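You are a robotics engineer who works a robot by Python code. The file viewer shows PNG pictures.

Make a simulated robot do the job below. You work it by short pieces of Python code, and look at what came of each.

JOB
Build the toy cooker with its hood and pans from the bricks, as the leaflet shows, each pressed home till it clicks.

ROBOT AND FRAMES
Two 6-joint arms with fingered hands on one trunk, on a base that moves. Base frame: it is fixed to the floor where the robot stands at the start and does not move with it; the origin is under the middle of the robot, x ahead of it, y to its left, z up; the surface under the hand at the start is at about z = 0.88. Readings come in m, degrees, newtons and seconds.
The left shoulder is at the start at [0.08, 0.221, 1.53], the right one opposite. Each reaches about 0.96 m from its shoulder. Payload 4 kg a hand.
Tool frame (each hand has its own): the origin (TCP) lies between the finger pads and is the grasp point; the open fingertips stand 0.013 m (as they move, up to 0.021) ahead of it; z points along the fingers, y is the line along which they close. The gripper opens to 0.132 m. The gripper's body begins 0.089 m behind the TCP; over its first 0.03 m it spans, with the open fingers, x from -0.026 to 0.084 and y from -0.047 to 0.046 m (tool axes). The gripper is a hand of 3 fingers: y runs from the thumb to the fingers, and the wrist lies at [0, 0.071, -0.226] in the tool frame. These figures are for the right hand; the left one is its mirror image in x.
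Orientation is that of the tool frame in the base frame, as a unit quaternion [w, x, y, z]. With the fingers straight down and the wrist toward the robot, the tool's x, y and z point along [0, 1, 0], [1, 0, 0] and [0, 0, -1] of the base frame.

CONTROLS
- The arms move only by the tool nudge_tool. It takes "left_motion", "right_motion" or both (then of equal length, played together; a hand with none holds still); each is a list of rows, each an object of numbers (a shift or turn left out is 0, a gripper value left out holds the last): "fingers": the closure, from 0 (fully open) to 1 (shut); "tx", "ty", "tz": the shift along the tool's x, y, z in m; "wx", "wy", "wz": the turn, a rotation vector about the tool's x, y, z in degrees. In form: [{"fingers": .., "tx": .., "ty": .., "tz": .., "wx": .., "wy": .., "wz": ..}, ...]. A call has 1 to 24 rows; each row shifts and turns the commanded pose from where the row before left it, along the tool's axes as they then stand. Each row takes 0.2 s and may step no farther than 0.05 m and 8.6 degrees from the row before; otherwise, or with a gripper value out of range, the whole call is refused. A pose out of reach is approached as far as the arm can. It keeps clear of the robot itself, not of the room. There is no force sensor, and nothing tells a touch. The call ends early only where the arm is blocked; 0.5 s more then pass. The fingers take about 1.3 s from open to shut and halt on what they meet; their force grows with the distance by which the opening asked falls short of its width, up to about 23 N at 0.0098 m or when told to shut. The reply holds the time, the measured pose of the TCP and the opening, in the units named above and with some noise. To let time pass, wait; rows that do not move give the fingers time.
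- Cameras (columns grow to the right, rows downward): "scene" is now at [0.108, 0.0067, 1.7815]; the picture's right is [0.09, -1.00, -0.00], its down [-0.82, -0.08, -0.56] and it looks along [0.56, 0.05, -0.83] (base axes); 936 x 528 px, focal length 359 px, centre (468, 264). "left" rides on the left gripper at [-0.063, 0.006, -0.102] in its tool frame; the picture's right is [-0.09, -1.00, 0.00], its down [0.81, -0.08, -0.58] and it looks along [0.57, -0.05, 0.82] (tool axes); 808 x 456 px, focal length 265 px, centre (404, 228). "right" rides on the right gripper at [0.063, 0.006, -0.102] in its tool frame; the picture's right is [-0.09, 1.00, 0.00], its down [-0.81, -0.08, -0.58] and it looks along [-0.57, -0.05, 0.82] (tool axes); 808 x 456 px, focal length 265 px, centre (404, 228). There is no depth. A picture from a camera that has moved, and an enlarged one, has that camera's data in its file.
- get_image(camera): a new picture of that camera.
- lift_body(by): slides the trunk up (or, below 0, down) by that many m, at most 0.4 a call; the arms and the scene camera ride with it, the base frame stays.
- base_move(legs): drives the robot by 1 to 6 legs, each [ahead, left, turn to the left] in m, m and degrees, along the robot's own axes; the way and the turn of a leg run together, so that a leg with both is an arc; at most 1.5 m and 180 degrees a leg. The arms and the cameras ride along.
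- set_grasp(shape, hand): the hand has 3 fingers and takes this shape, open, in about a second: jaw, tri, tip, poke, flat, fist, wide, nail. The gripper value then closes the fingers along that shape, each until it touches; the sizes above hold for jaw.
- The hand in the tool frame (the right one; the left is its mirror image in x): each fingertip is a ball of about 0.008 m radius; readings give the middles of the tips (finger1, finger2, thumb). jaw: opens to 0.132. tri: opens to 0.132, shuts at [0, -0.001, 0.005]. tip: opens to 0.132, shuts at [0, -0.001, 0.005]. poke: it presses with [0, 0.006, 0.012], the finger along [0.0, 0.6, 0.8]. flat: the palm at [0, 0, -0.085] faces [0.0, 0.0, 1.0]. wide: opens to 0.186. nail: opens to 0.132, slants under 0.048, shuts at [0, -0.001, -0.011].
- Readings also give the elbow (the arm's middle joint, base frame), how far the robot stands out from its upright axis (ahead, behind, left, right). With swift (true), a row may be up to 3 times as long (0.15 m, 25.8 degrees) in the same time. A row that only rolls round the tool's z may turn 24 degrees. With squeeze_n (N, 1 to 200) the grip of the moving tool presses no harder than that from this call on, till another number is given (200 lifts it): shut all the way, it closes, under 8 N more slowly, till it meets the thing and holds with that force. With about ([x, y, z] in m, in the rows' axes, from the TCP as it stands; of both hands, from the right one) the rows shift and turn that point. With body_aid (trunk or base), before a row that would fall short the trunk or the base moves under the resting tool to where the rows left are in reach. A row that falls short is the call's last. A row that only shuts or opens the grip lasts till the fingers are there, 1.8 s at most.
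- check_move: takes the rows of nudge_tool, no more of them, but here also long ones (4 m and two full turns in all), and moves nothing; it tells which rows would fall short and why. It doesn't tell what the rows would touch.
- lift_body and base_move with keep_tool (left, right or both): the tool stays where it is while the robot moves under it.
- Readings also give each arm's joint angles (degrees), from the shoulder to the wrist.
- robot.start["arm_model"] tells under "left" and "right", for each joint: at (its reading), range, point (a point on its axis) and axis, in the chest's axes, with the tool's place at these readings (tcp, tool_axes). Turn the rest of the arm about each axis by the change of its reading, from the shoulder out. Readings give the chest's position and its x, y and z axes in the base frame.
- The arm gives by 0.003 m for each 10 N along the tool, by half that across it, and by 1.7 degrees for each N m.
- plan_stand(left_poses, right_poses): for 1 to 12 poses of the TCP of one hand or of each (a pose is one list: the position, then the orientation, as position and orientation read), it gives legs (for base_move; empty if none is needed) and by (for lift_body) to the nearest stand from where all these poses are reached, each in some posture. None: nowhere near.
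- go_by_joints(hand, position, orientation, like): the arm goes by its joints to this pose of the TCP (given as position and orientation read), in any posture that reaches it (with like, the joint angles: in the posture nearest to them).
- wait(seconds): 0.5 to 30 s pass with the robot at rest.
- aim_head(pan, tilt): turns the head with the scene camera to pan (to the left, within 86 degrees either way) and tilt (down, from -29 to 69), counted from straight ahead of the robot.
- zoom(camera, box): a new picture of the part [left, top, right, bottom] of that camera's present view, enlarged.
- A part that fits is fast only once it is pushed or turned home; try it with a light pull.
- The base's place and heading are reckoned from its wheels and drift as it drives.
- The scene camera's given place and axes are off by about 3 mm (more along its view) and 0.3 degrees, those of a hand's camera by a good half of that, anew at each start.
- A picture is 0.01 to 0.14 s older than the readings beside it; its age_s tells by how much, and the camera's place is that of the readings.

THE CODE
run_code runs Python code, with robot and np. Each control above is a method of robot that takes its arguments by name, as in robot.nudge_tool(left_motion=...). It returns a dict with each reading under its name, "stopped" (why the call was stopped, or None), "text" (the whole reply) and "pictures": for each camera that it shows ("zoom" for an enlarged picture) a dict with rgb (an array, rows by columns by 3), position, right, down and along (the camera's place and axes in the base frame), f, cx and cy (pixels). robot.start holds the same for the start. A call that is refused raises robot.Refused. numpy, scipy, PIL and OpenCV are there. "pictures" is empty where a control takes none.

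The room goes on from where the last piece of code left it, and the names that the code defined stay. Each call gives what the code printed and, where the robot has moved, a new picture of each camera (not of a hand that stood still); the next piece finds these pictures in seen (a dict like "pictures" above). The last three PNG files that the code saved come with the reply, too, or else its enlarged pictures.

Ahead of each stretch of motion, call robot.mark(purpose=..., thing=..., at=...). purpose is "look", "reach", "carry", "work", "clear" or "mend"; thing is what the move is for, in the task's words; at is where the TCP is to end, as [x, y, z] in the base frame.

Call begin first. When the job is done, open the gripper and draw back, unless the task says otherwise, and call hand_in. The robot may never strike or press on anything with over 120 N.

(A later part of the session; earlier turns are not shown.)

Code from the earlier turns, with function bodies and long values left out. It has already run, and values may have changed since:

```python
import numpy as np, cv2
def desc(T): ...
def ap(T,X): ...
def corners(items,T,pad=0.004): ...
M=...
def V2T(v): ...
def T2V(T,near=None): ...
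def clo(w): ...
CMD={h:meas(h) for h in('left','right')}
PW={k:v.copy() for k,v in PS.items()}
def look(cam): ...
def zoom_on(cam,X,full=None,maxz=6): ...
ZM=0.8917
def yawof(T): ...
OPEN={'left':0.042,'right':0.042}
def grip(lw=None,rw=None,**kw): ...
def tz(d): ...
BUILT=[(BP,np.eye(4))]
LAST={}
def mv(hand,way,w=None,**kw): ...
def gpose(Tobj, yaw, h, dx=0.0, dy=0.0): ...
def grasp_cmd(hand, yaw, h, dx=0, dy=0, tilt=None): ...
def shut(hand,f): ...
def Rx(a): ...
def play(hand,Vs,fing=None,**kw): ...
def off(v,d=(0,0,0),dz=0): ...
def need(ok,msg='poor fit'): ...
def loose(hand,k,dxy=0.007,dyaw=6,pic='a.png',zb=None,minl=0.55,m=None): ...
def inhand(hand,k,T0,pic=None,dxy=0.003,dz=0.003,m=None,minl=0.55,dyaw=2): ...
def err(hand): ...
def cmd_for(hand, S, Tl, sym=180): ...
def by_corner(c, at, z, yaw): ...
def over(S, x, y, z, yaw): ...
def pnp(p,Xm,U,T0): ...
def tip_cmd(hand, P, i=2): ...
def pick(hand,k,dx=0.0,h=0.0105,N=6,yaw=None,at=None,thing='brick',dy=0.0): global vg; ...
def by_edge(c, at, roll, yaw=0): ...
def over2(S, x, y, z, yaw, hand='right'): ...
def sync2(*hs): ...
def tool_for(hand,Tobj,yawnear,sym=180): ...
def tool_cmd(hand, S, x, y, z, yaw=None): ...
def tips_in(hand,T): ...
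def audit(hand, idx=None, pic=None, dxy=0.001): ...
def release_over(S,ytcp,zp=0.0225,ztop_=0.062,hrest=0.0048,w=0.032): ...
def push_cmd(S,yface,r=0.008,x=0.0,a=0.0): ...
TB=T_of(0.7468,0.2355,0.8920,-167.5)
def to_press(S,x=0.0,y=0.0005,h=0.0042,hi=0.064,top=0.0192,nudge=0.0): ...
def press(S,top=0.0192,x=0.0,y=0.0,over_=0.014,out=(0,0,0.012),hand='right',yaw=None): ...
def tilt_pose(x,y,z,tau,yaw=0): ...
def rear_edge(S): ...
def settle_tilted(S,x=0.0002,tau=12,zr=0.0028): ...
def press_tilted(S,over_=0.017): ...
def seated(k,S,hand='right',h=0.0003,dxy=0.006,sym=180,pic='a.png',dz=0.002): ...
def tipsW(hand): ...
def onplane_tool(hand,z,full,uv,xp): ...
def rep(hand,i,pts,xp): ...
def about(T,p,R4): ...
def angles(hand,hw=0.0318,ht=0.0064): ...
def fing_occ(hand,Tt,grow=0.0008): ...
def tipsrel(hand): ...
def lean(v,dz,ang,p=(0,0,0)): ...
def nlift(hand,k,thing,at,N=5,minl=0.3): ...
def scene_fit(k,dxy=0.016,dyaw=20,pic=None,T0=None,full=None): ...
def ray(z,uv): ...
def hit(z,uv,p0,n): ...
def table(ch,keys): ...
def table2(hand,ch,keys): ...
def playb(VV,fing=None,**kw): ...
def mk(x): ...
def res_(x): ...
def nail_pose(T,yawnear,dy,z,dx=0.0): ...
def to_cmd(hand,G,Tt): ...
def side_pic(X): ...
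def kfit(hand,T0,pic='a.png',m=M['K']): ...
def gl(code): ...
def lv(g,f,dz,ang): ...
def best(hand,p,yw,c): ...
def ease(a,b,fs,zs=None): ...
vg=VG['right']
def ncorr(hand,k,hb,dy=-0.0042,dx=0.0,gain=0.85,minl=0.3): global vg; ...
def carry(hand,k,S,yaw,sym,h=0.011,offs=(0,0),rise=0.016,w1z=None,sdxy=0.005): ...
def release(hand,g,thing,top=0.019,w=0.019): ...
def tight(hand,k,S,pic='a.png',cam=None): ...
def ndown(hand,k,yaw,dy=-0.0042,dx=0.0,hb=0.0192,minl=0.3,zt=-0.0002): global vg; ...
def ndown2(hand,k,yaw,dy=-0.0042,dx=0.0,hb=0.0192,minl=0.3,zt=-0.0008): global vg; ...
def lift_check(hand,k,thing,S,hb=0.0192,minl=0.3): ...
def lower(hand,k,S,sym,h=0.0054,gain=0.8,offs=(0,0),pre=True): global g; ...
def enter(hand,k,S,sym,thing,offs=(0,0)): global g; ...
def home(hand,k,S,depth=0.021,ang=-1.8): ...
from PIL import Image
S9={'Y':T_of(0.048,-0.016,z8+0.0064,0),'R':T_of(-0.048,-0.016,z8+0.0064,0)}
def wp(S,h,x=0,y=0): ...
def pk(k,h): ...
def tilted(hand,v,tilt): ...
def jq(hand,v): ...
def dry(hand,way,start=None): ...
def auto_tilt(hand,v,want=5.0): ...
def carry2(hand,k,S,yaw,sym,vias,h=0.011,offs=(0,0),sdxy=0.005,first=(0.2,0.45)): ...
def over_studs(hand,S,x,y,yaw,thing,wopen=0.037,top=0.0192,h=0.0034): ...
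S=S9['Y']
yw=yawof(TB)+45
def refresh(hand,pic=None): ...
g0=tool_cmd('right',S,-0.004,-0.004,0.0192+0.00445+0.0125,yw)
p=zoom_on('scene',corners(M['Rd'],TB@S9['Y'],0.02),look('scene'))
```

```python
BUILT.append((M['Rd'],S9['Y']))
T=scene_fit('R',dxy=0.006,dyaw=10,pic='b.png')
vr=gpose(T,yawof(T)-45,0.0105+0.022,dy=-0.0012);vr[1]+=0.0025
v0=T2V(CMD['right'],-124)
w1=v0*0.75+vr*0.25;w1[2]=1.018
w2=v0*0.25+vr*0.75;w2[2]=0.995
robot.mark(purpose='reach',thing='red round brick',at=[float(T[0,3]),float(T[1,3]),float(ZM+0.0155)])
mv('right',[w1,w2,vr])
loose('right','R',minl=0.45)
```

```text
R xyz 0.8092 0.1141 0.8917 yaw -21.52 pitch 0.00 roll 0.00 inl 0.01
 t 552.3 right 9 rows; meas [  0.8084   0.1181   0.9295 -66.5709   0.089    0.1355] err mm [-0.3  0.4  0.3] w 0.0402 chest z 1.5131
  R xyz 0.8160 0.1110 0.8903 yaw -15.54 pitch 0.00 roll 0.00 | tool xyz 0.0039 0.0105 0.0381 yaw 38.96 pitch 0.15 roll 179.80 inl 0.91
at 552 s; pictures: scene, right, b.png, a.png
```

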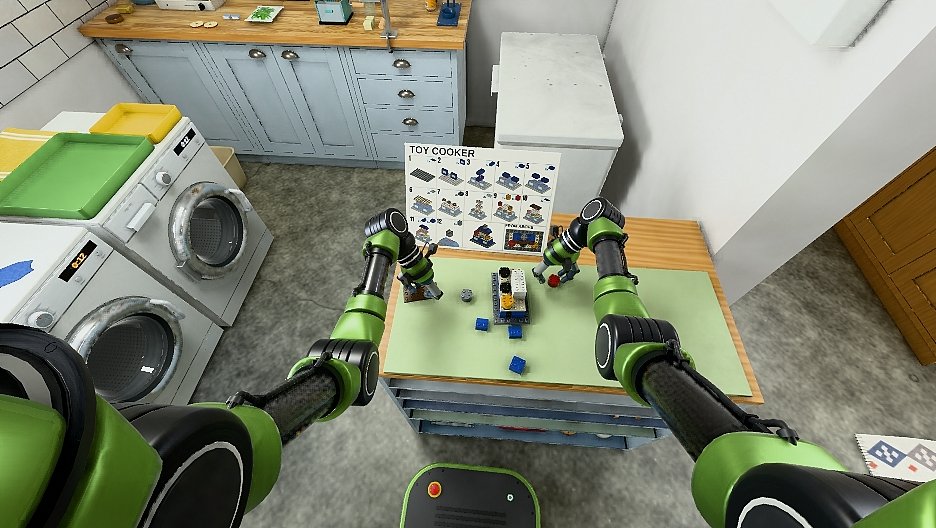

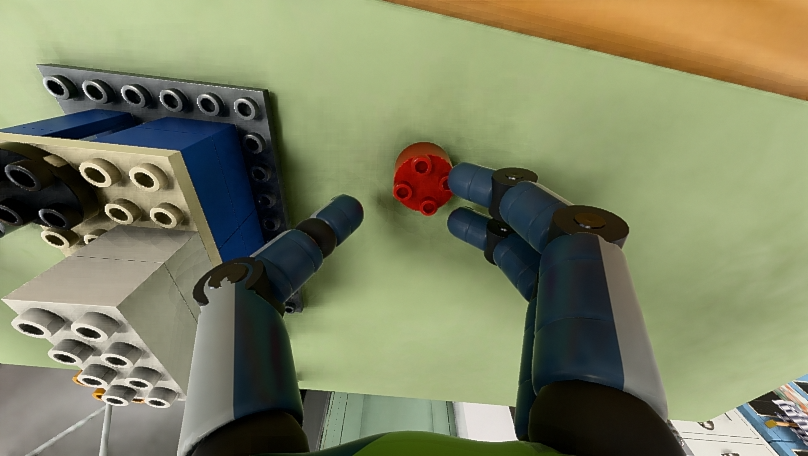

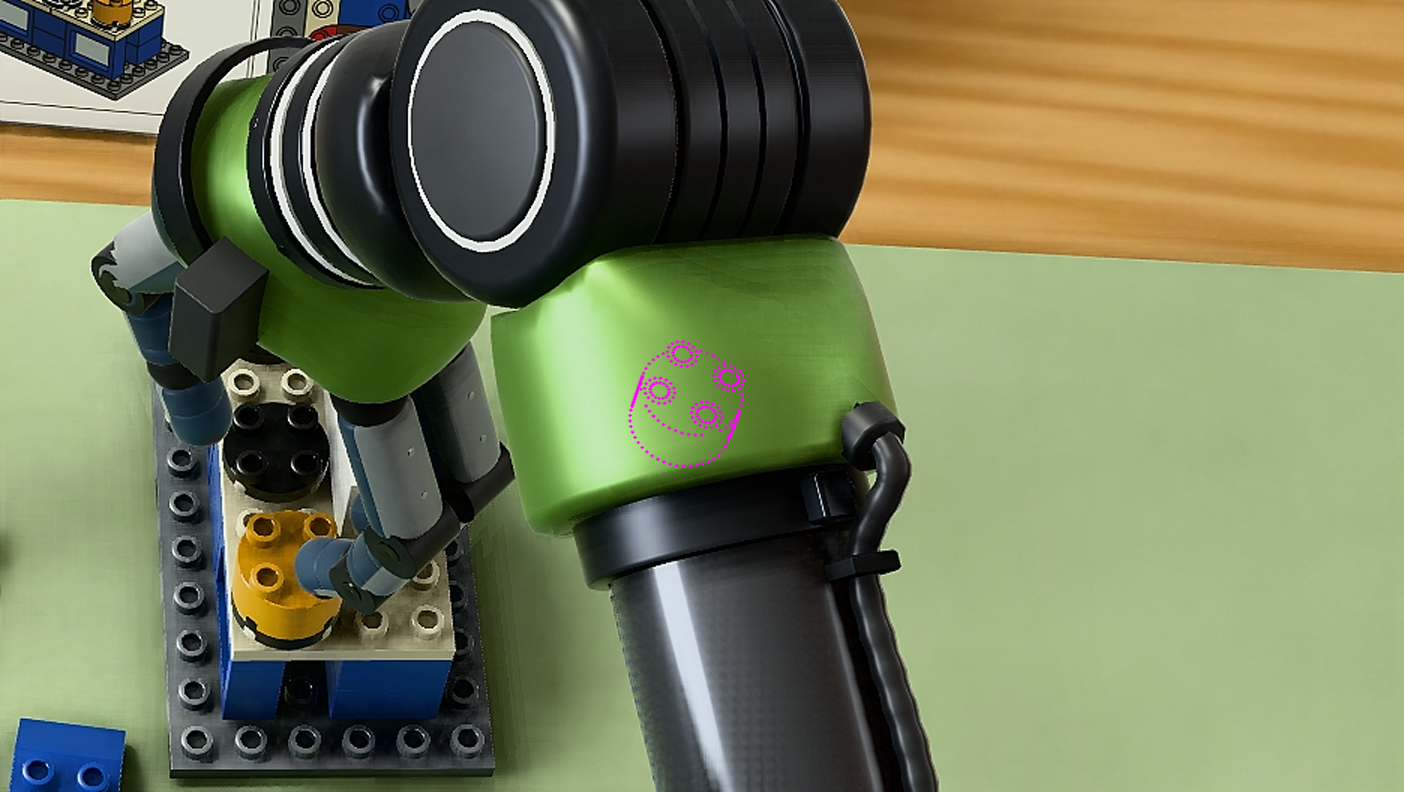

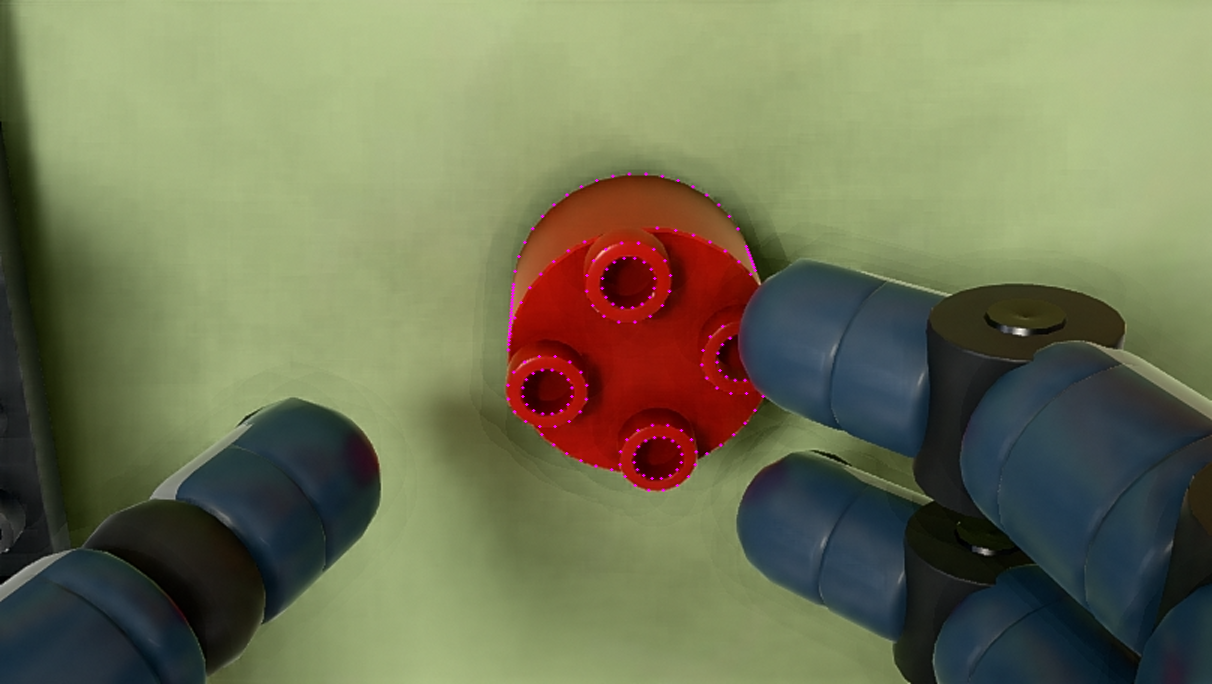

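```python
def pick2(hand,k,yaw,dx=0.0,dy=0.0,h=0.0105,N=6,at=None,thing='brick',pre=(0.018,0.009,0.002),tilt=None,minl=0.4):
    global vg
    T=LAST['T'];vg=grasp_cmd(hand,yaw,h,dx=dx,dy=dy,tilt=tilt)
    play(hand,[off(vg,dz=z) for z in pre]+[vg])
    shut(hand,N)
    T=inhand(hand,k,T,pic='b.png',dxy=0.004,dz=0.002,minl=minl,dyaw=4);err(hand)
    robot.mark(purpose='carry',thing=thing,at=at)
    play(hand,[off(vg,dz=0.003),off(vg,dz=0.009)])
    T=inhand(hand,k,tz(0.005)@T,pic='a.png',dxy=0.003,dz=0.005,minl=minl);err(hand);tipsrel(hand);return T
T=PW['R']
pick2('right','R',yawof(T)-45,dy=-0.0012,h=0.011,thing='red round brick',at=[float(x) for x in wp(S9['R'],0.0155)],pre=(0.019,0.010,0.003))
```

```text
t 553.5 err mm [ 2.7 -0.3 -1.6] w 0.0401 None
 t 554.4 w 0.0259 tips [[0.0118, 0.0201, 0.0052], [-0.0123, 0.0206, 0.0062], [0.0004, -0.0226, 0.0041]] gap 0.0260 None
 world xyz 0.8157 0.1081 0.8907 yaw -15.92 pitch 0.54 roll -0.16 | tool xyz -0.0021 0.0003 0.0156 yaw 45.38 pitch -0.50 roll -180.00 inl 0.85 [[11.8, 20.1, 5.2], [-12.3, 20.6, 6.2], [0.4, -22.6, 4.1]]
   settled err mm [ 1.5 -1.4 -0.8]
 t 556.1 err mm [0.4 1.6 1.2] w 0.0257 None
 world xyz 0.8144 0.1106 0.8997 yaw -15.70 pitch 0.59 roll 1.03 | tool xyz -0.0020 0.0004 0.0150 yaw 45.07 pitch -0.54 roll -178.83 inl 0.87 [[12.1, 18.7, 4.8], [-12.3, 19.5, 5.3], [0.0, -22.0, 3.5]]
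   settled err mm [ 0.1  1.1 -1.3]
   tips from part origin, tool axes, height mm [[14.1, 18.3, 10.2], [-10.3, 19.1, 9.7], [2.0, -22.4, 11.5]]
at 556 s; pictures: scene, right, b.png, a.png
```

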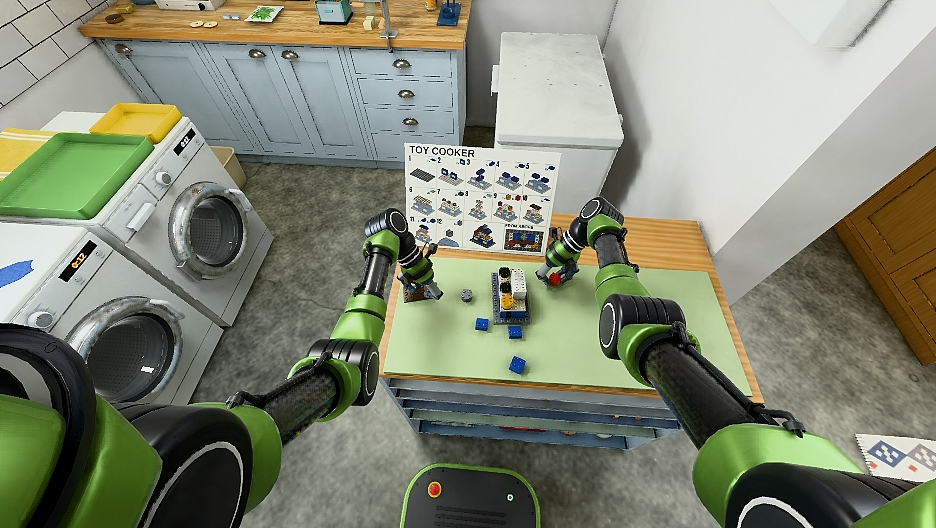

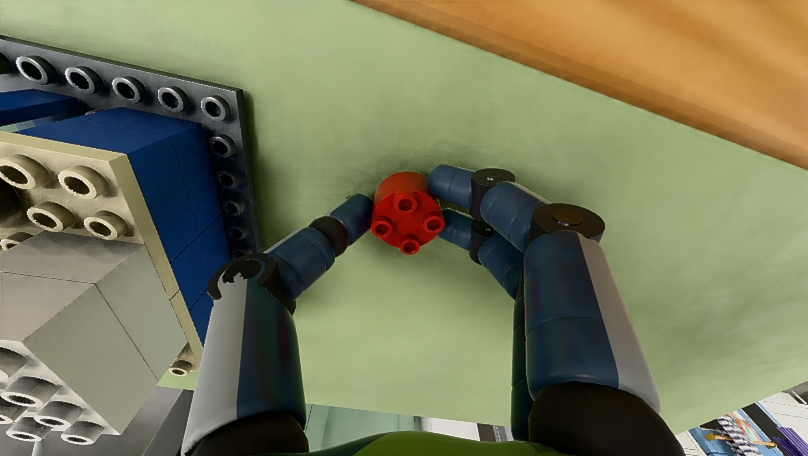

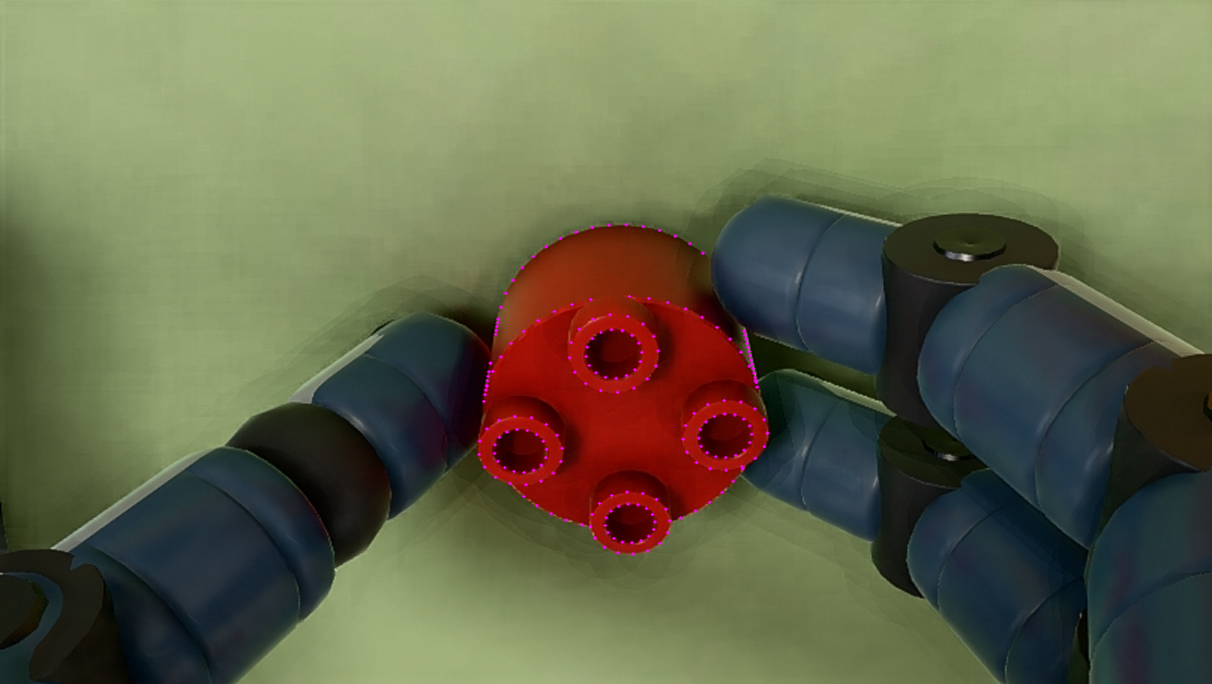

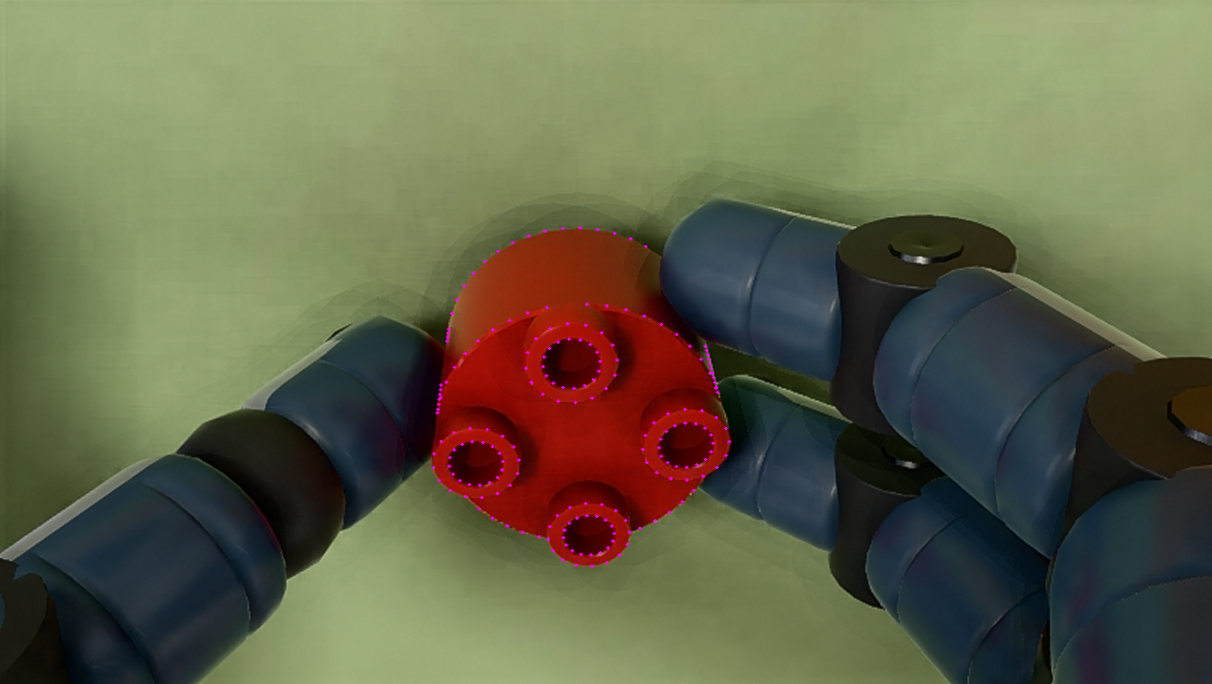

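```python
carry2('right','R',S9['R'],-34,90,[(-0.012,0.075,0.030),(-0.005,0.012,0.028)],sdxy=0.006,first=(0.2,0.5))
```

```text
t 558.1 right 7 rows; meas [  0.7867   0.2558   0.9755 -33.026   -1.1538  -0.7565] err mm [-0.7  3.2 -0.8] w 0.0257 chest z 1.5131
 in-hand change [ 0.14 -0.03  0.09 -0.16 -0.1   0.14]
 struct xyz 0.7423 0.2247 0.8926 yaw -168.14 pitch -0.04 roll -0.05 inl 0.71 n 2355 | part inl 0.88 n 183
 part vs slot: mm [ 0.53 -3.99 11.63] deg [ 0.12 -0.07  0.11] | tool [  0.7852   0.2561   0.9759 -33.0955  -0.9976  -0.5367]
   settled err mm [-2.1  3.5 -0.3]
   tips from part origin, tool axes, height mm [[14.0, 18.2, 10.1], [-10.4, 19.0, 9.6], [1.9, -22.5, 11.4]]
at 558 s; pictures: scene, right, a.png
```

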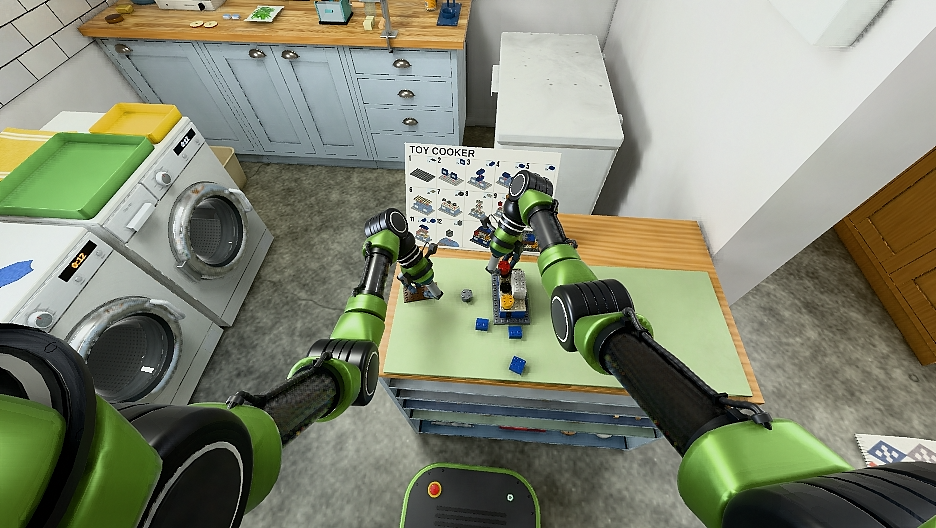

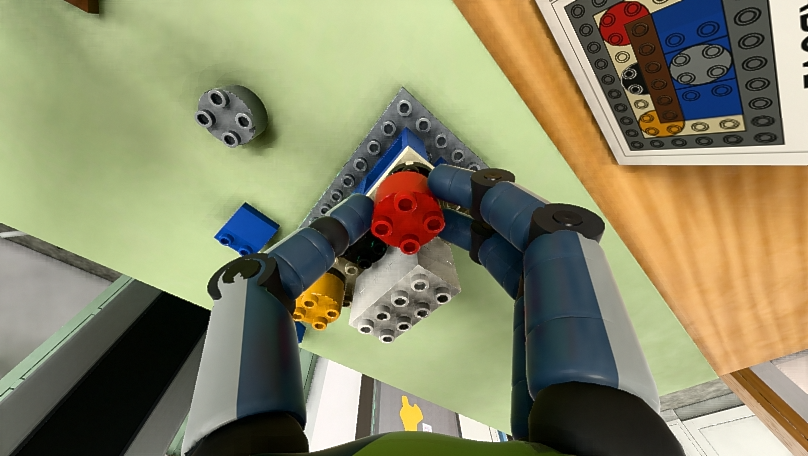

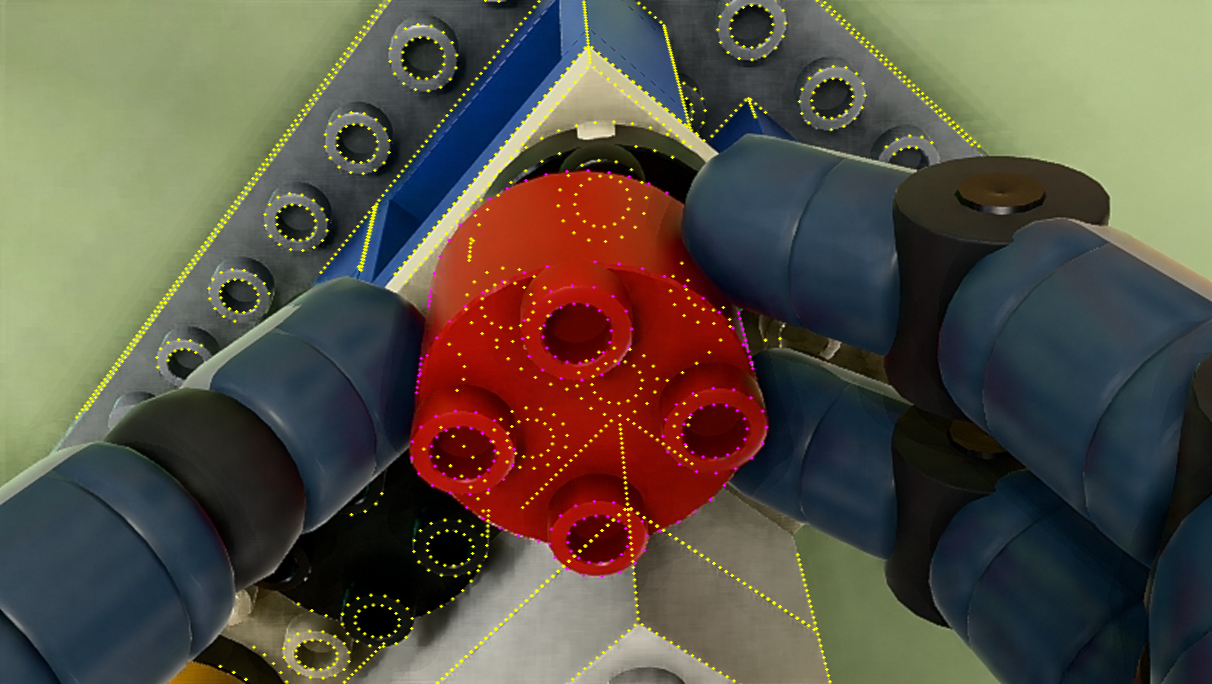

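```python
lower('right','R',S9['R'],90,h=0.006,gain=0.7)
```

```text
t 559.5 err mm [ 0.2  3.1 -0.4] w 0.0257 None
 in-hand change [ 0.37  0.35  0.36  0.39 -0.44 -0.  ]
 struct xyz 0.7445 0.2247 0.8918 yaw -168.04 pitch 0.01 roll -0.08 inl 0.71 n 2393 | part inl 0.87 n 183
 part vs slot: mm [-1.38  0.09  6.46] deg [-0.3   0.37  0.02] | tool [  0.7897   0.2521   0.9696 -33.0904  -0.9207  -0.5805]
   settled err mm [ 1.4  2.2 -1. ]
   tips from part origin, tool axes, height mm [[13.5, 18.2, 9.8], [-10.9, 19.0, 9.3], [1.4, -22.5, 11.1]]
at 560 s; pictures: scene, right, a.png
```

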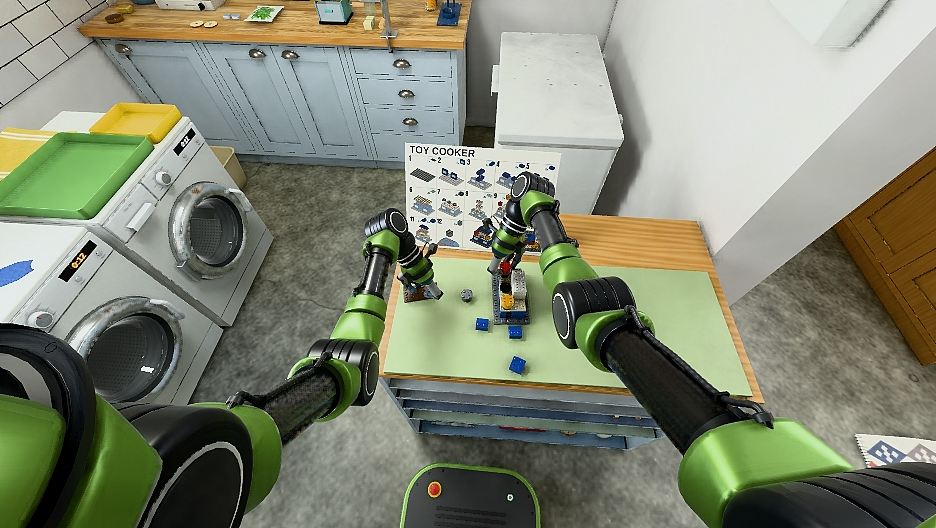

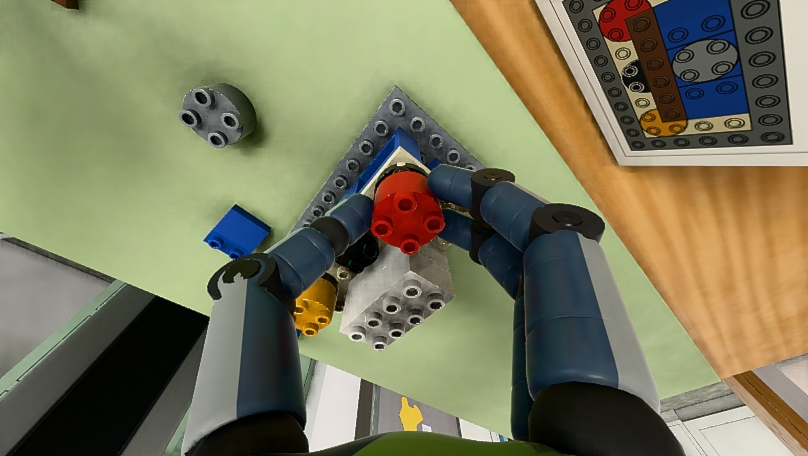

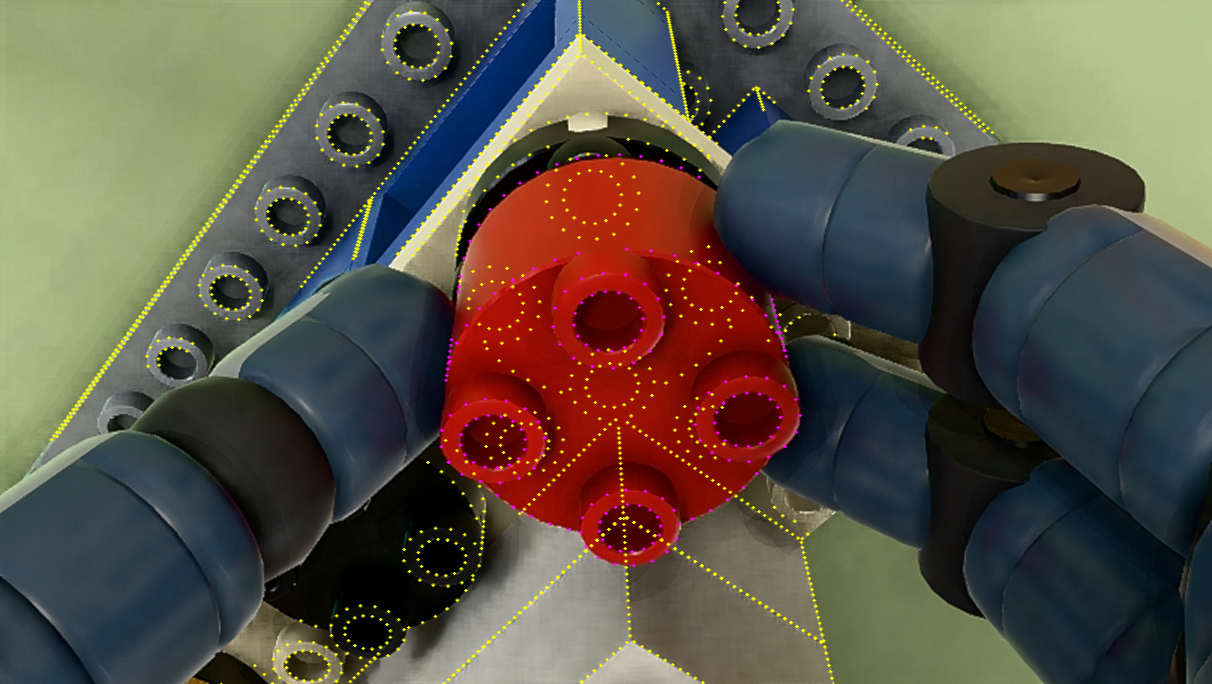

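```python
lower('right','R',S9['R'],90,h=0.0047,gain=0.9,pre=False)
```

```text
t 560.2 err mm [ 0.2  0.7 -1.7] w 0.0257 None
 in-hand change [-0.17 -0.17 -0.17 -0.22  0.16 -0.06]
 struct xyz 0.7429 0.2238 0.8922 yaw -168.08 pitch 0.01 roll 0.01 inl 0.70 n 2359 | part inl 0.86 n 183
 part vs slot: mm [-0.    0.27  3.83] deg [-0.06  0.19 -0.02] | tool [  0.7869   0.2511   0.9675 -33.109   -1.0394  -0.5887]
   settled err mm [-0.2  1.2 -1.4]
   tips from part origin, tool axes, height mm [[13.7, 18.2, 9.9], [-10.7, 19.0, 9.4], [1.6, -22.5, 11.2]]
at 560 s; pictures: scene, a.png
```

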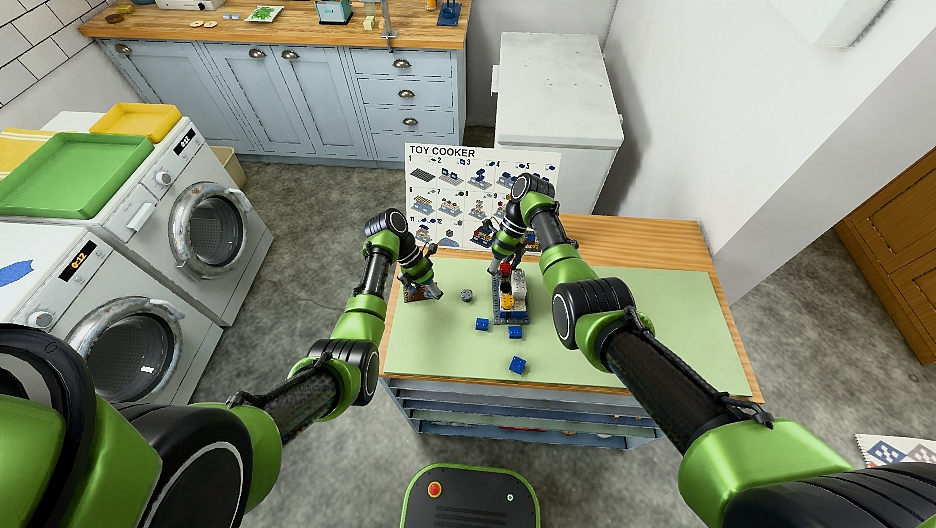

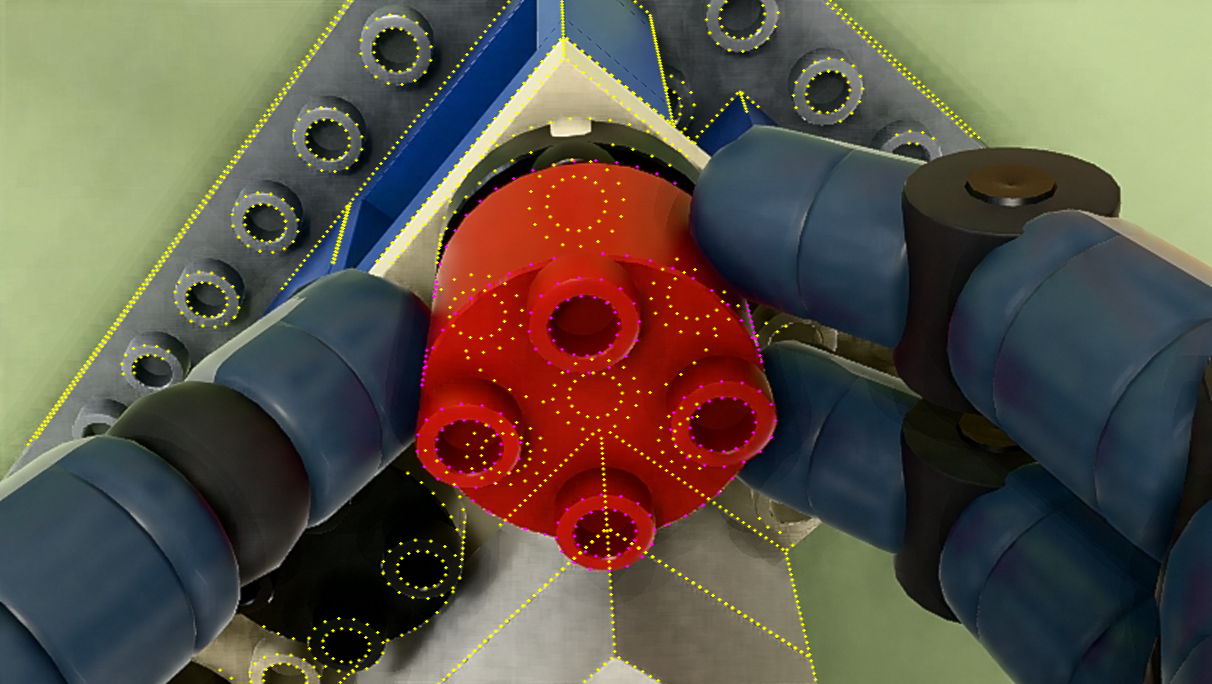

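```python
enter('right','R',S9['R'],90,'red round brick')
```

```text
t 561.2 err mm [1.2 0.7 0.9] w 0.0258 None
 in-hand change [-0.44  0.03  0.21 -0.64 -0.01 -0.31]
 struct xyz 0.7436 0.2233 0.8928 yaw -168.34 pitch -0.04 roll -0.09 inl 0.72 n 2394 | part inl 0.88 n 181
 part vs slot: mm [0.29 0.18 2.96] deg [ 1.1  -0.33 -0.  ] | tool [  0.788    0.2504   0.967  -33.0267  -1.5845  -0.0982]
   settled err mm [0.9 0.3 1. ]
   tips from part origin, tool axes, height mm [[13.5, 16.7, 9.8], [-10.4, 19.3, 9.2], [1.9, -22.2, 11.0]]
at 561 s; pictures: scene, a.png
```

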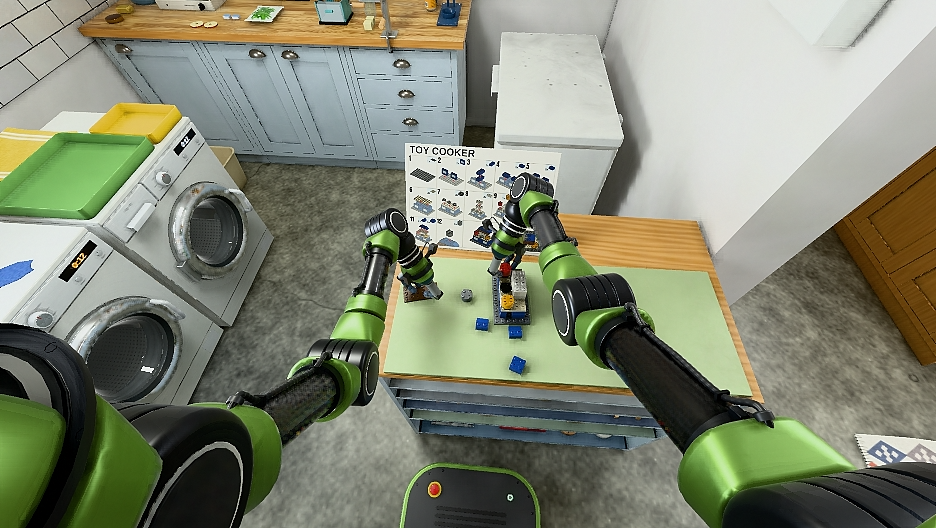

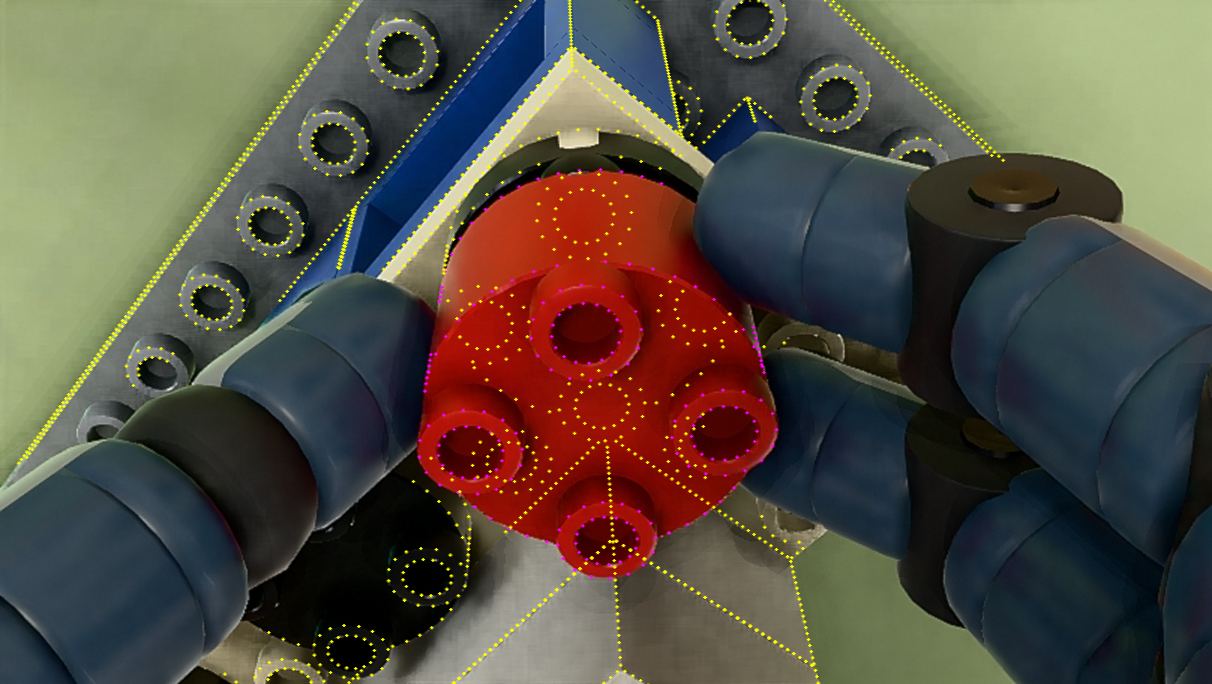

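```python
def to_press(hand,S,x,y,yw,thing,top=0.0192,wopen=0.037,lift=0.0105):
    global g0
    g0=tool_cmd(hand,S,x,y,top+0.00445+0.0125,yw);gh=off(g0,dz=lift);print(jq(hand,gh));need(jq(hand,gh)[1]>2)
    robot.mark(purpose='work',thing=thing,at=[float(x) for x in g0[:3]])
    c=T2V(CMD[hand],yw);grip(**{hand[0]+'w':wopen})
    a=off(c,dz=0.013);d=c*0.6+gh*0.4;d[2]=gh[2]
    play(hand,[a,d,gh,gh,gh],fing=[None,None,clo(0.003),None,None],squeeze_n=200);OPEN[hand]=0.003
    refresh(hand,pic='a.png')
S=S9['R'];yw=yawof(TB)+135
to_press('right',S,0.0032,-0.0032,yw,'red round brick')
```

```text
([-12, 43, 46, 33, -112, 59], 2.9)
 t 562.4 right w 0.0365 tips [[0.0114, 0.0262, 0.0052], [-0.0118, 0.0266, 0.0052], [-0.0001, -0.0267, 0.0043]] pos [0.7875, 0.2499, 0.965] None
 t 564.0 err mm [ 0.1  0.9 -1. ] w 0.0059 None
 struct xyz 0.7419 0.2224 0.8922 yaw -168.36 pitch -0.22 roll 0.16 inl 0.59 n 1794
   settled err mm [-1.5 -0.  -1. ]
 t 564.0 w 0.0059 tips in TB frame [[-61.4, -19.6, 97.2], [-42.6, -3.3, 96.9], [-35.6, -27.7, 97.6]]
at 564 s; pictures: scene, right, a.png
```

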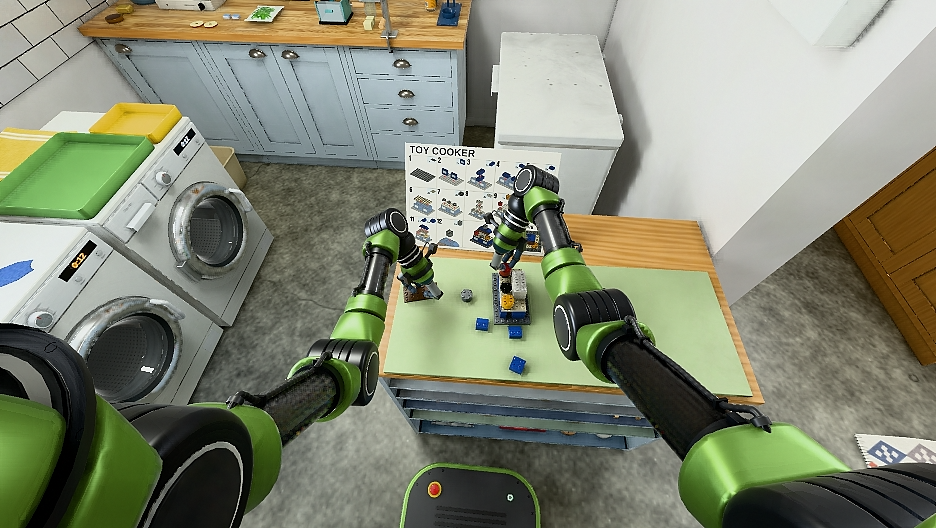

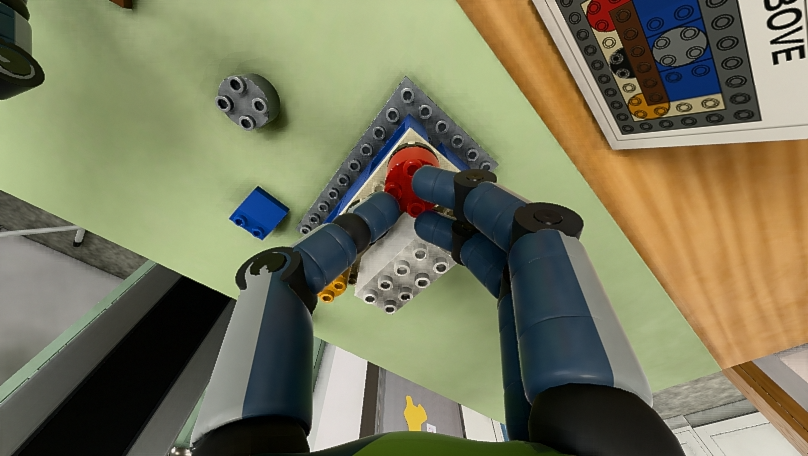

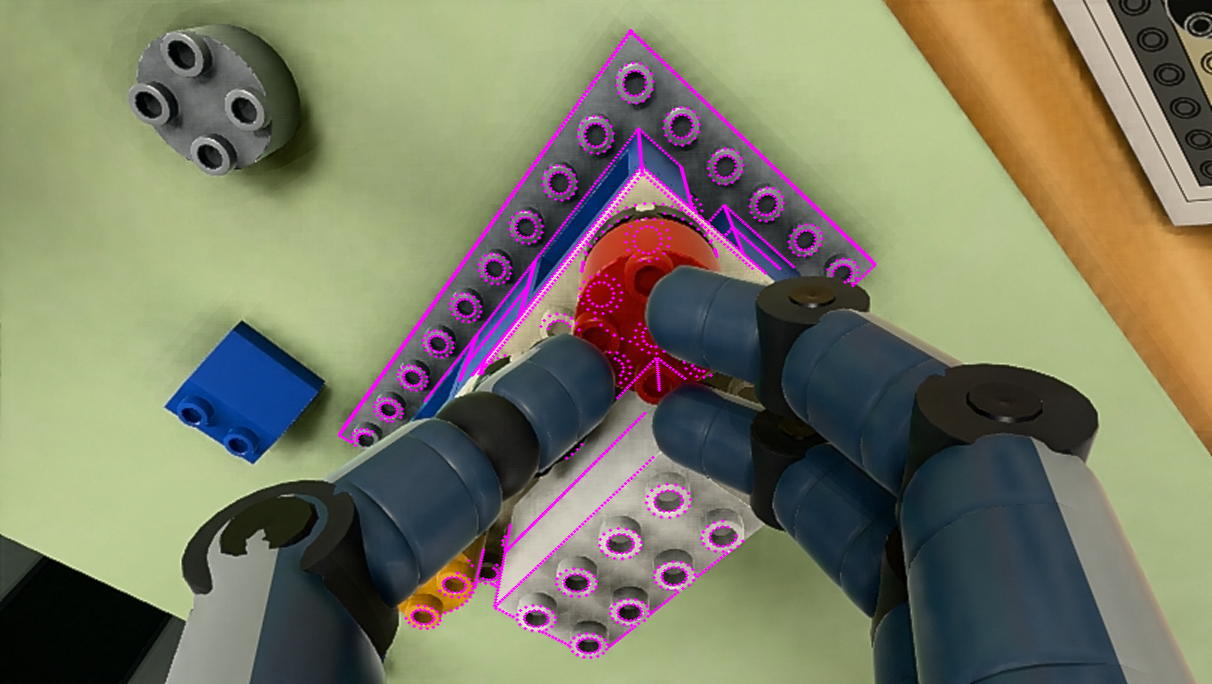

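```python
def pv(g0,dz,c=0.25):
    y=V2T(g0)[:3,1];return off(g0,y*c*max(0,-dz+0.001),dz=dz)
g0=tool_cmd('right',S,0.0028,-0.0028,0.0192+0.00445+0.0125,yw)
play('right',[pv(g0,0.005),pv(g0,-0.002),pv(g0,-0.009),pv(g0,-0.014),pv(g0,-0.014)])
refresh('right');tight('right','R',S9['R'])
```

```text
t 565.9 err mm [ 4.6 -0.1 10.1] w 0.0056 None
 struct xyz 0.7422 0.2237 0.8914 yaw -168.41 pitch -0.04 roll 0.01 inl 0.63 n 1681
   settled err mm [ 3.1 -0.5  9.5]
 t 565.9 w 0.0056 tips in TB frame [[-62.2, -20.6, 89.4], [-44.5, -4.8, 88.6], [-46.4, -18.8, 87.9]]
R [ 0.14  0.04 -0.11 -0.58  0.26 -0.32] inl 0.77 n 44
at 566 s; pictures: scene, right, a.png
```

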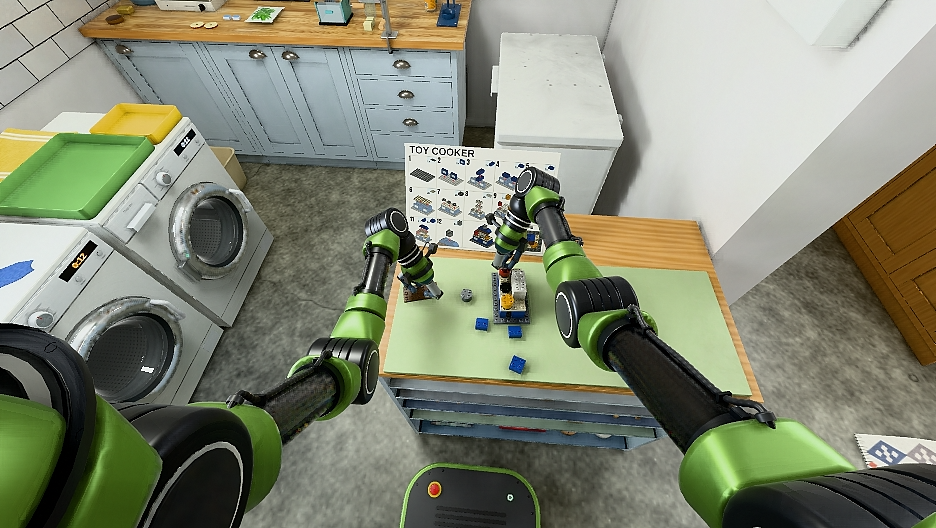

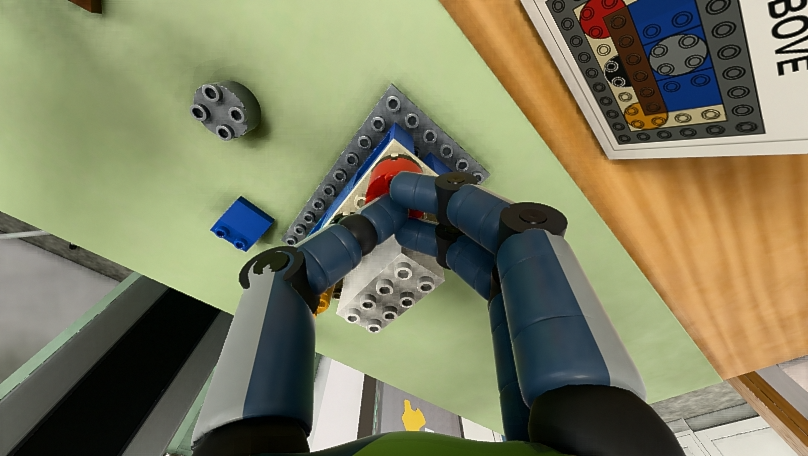

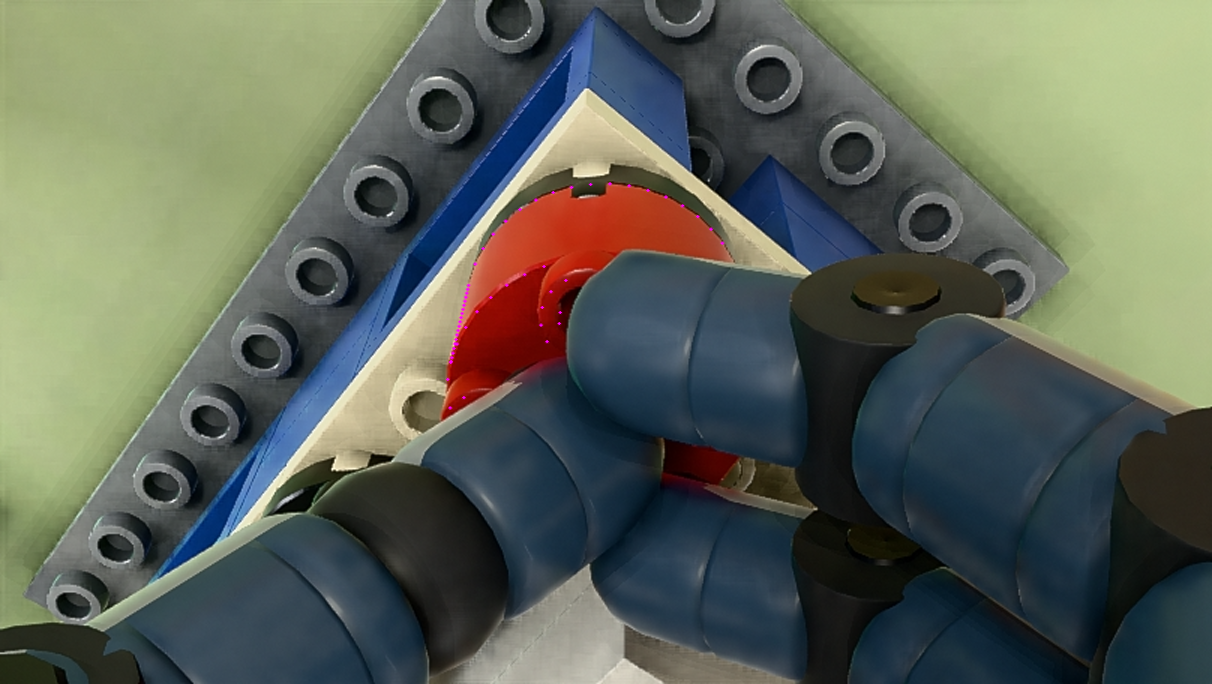

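```python
BUILT.append((M['Rd'],S9['R']))
robot.mark(purpose='clear',thing='red round brick',at=[float(g0[0]),float(g0[1]),float(g0[2]+0.02)])
T=PW['S1'];vs=gpose(T,yawof(T)-90,0.0105+0.024,dx=-0.003)
up=off(g0,dz=0.008)
w1=up*0.85+vs*0.15;w1[2]=1.018;w1[3]=-48
w2=up*0.2+vs*0.8;w2[2]=1.012;w2[3]=-74
w3=vs.copy();w3[:2]+=TB[:2,0]*0.003;w3[2]=0.965
way=[auto_tilt('right',w,4)[0] for w in (w1,w2,w3)]+[vs]
C0=CMD['right'].copy();CMD['right']=V2T(up);dry('right',way);CMD['right']=C0
for w in way: print((ap(np.linalg.inv(TB),w[None,:3])[0]*1000).round(0))
```

```text
9 rows
0 [0.781, 0.249, 1.003, -36.925, 0.488, -0.823] ([-12, 41, 51, 35, -112, 63], 2.9)
2 [0.753, 0.239, 1.018, -52.129, 0.908, -1.779] ([-11, 31, 71, 40, -110, 81], 4.6)
4 [0.701, 0.22, 1.015, -67.352, 0.304, -0.545] ([-11, 20, 88, 42, -107, 97], 8.5)
6 [0.643, 0.2, 0.986, -76.722, 0.005, -0.003] ([-10, 8, 99, 41, -101, 104], 14.2)
8 [0.64, 0.198, 0.931, -77.278, 0.0, 0.0] ([-10, 6, 92, 40, -94, 98], 21.2)
[-24. -14. 127.]
[ 75.   0. 121.]
[108.   4.  74.]
[105.   4.  40.]
at 566 s; pictures: none, as the robot has not moved
```

```python
play('right',[pv(g0,-0.004),up])
robot.mark(purpose='reach',thing='blue slope brick',at=[float(T[0,3]),float(T[1,3]),float(ZM+0.015)])
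mv('right',way,w=0.042,wrow=1)
loose('right','S1',minl=0.4,pic='b.png');refresh('right',pic='a.png');print('S1 in TB',desc(np.linalg.inv(TB)@PW['S1']))
```

```text
t 567.6 err mm [ 0.4  1.1 -0.9] w 0.0029 None
 t 569.9 right 9 rows; meas [  0.6423   0.1987   0.9296 -77.2564   0.       0.    ] err mm [ 2.4  0.5 -1.6] w 0.0417 chest z 1.5133
  S1 xyz 0.6428 0.1983 0.8908 yaw 12.92 pitch 0.00 roll 0.00 | tool xyz -0.0001 0.0012 0.0382 yaw -0.32 pitch 0.01 roll 179.89 inl 0.71
 struct xyz 0.7427 0.2243 0.8918 yaw -168.37 pitch -0.19 roll 0.13 inl 0.85 n 480
   settled err mm [ 2.7  1.3 -2.3]
 t 569.9 w 0.0417 tips in TB frame [[90.7, 32.3, 32.5], [114.4, 33.8, 30.9], [103.3, -25.1, 33.1]]
S1 in TB xyz 0.1031 0.0053 -0.0014 yaw -178.72 pitch -0.19 roll 0.13
at 570 s; pictures: scene, right, b.png, a.png
```

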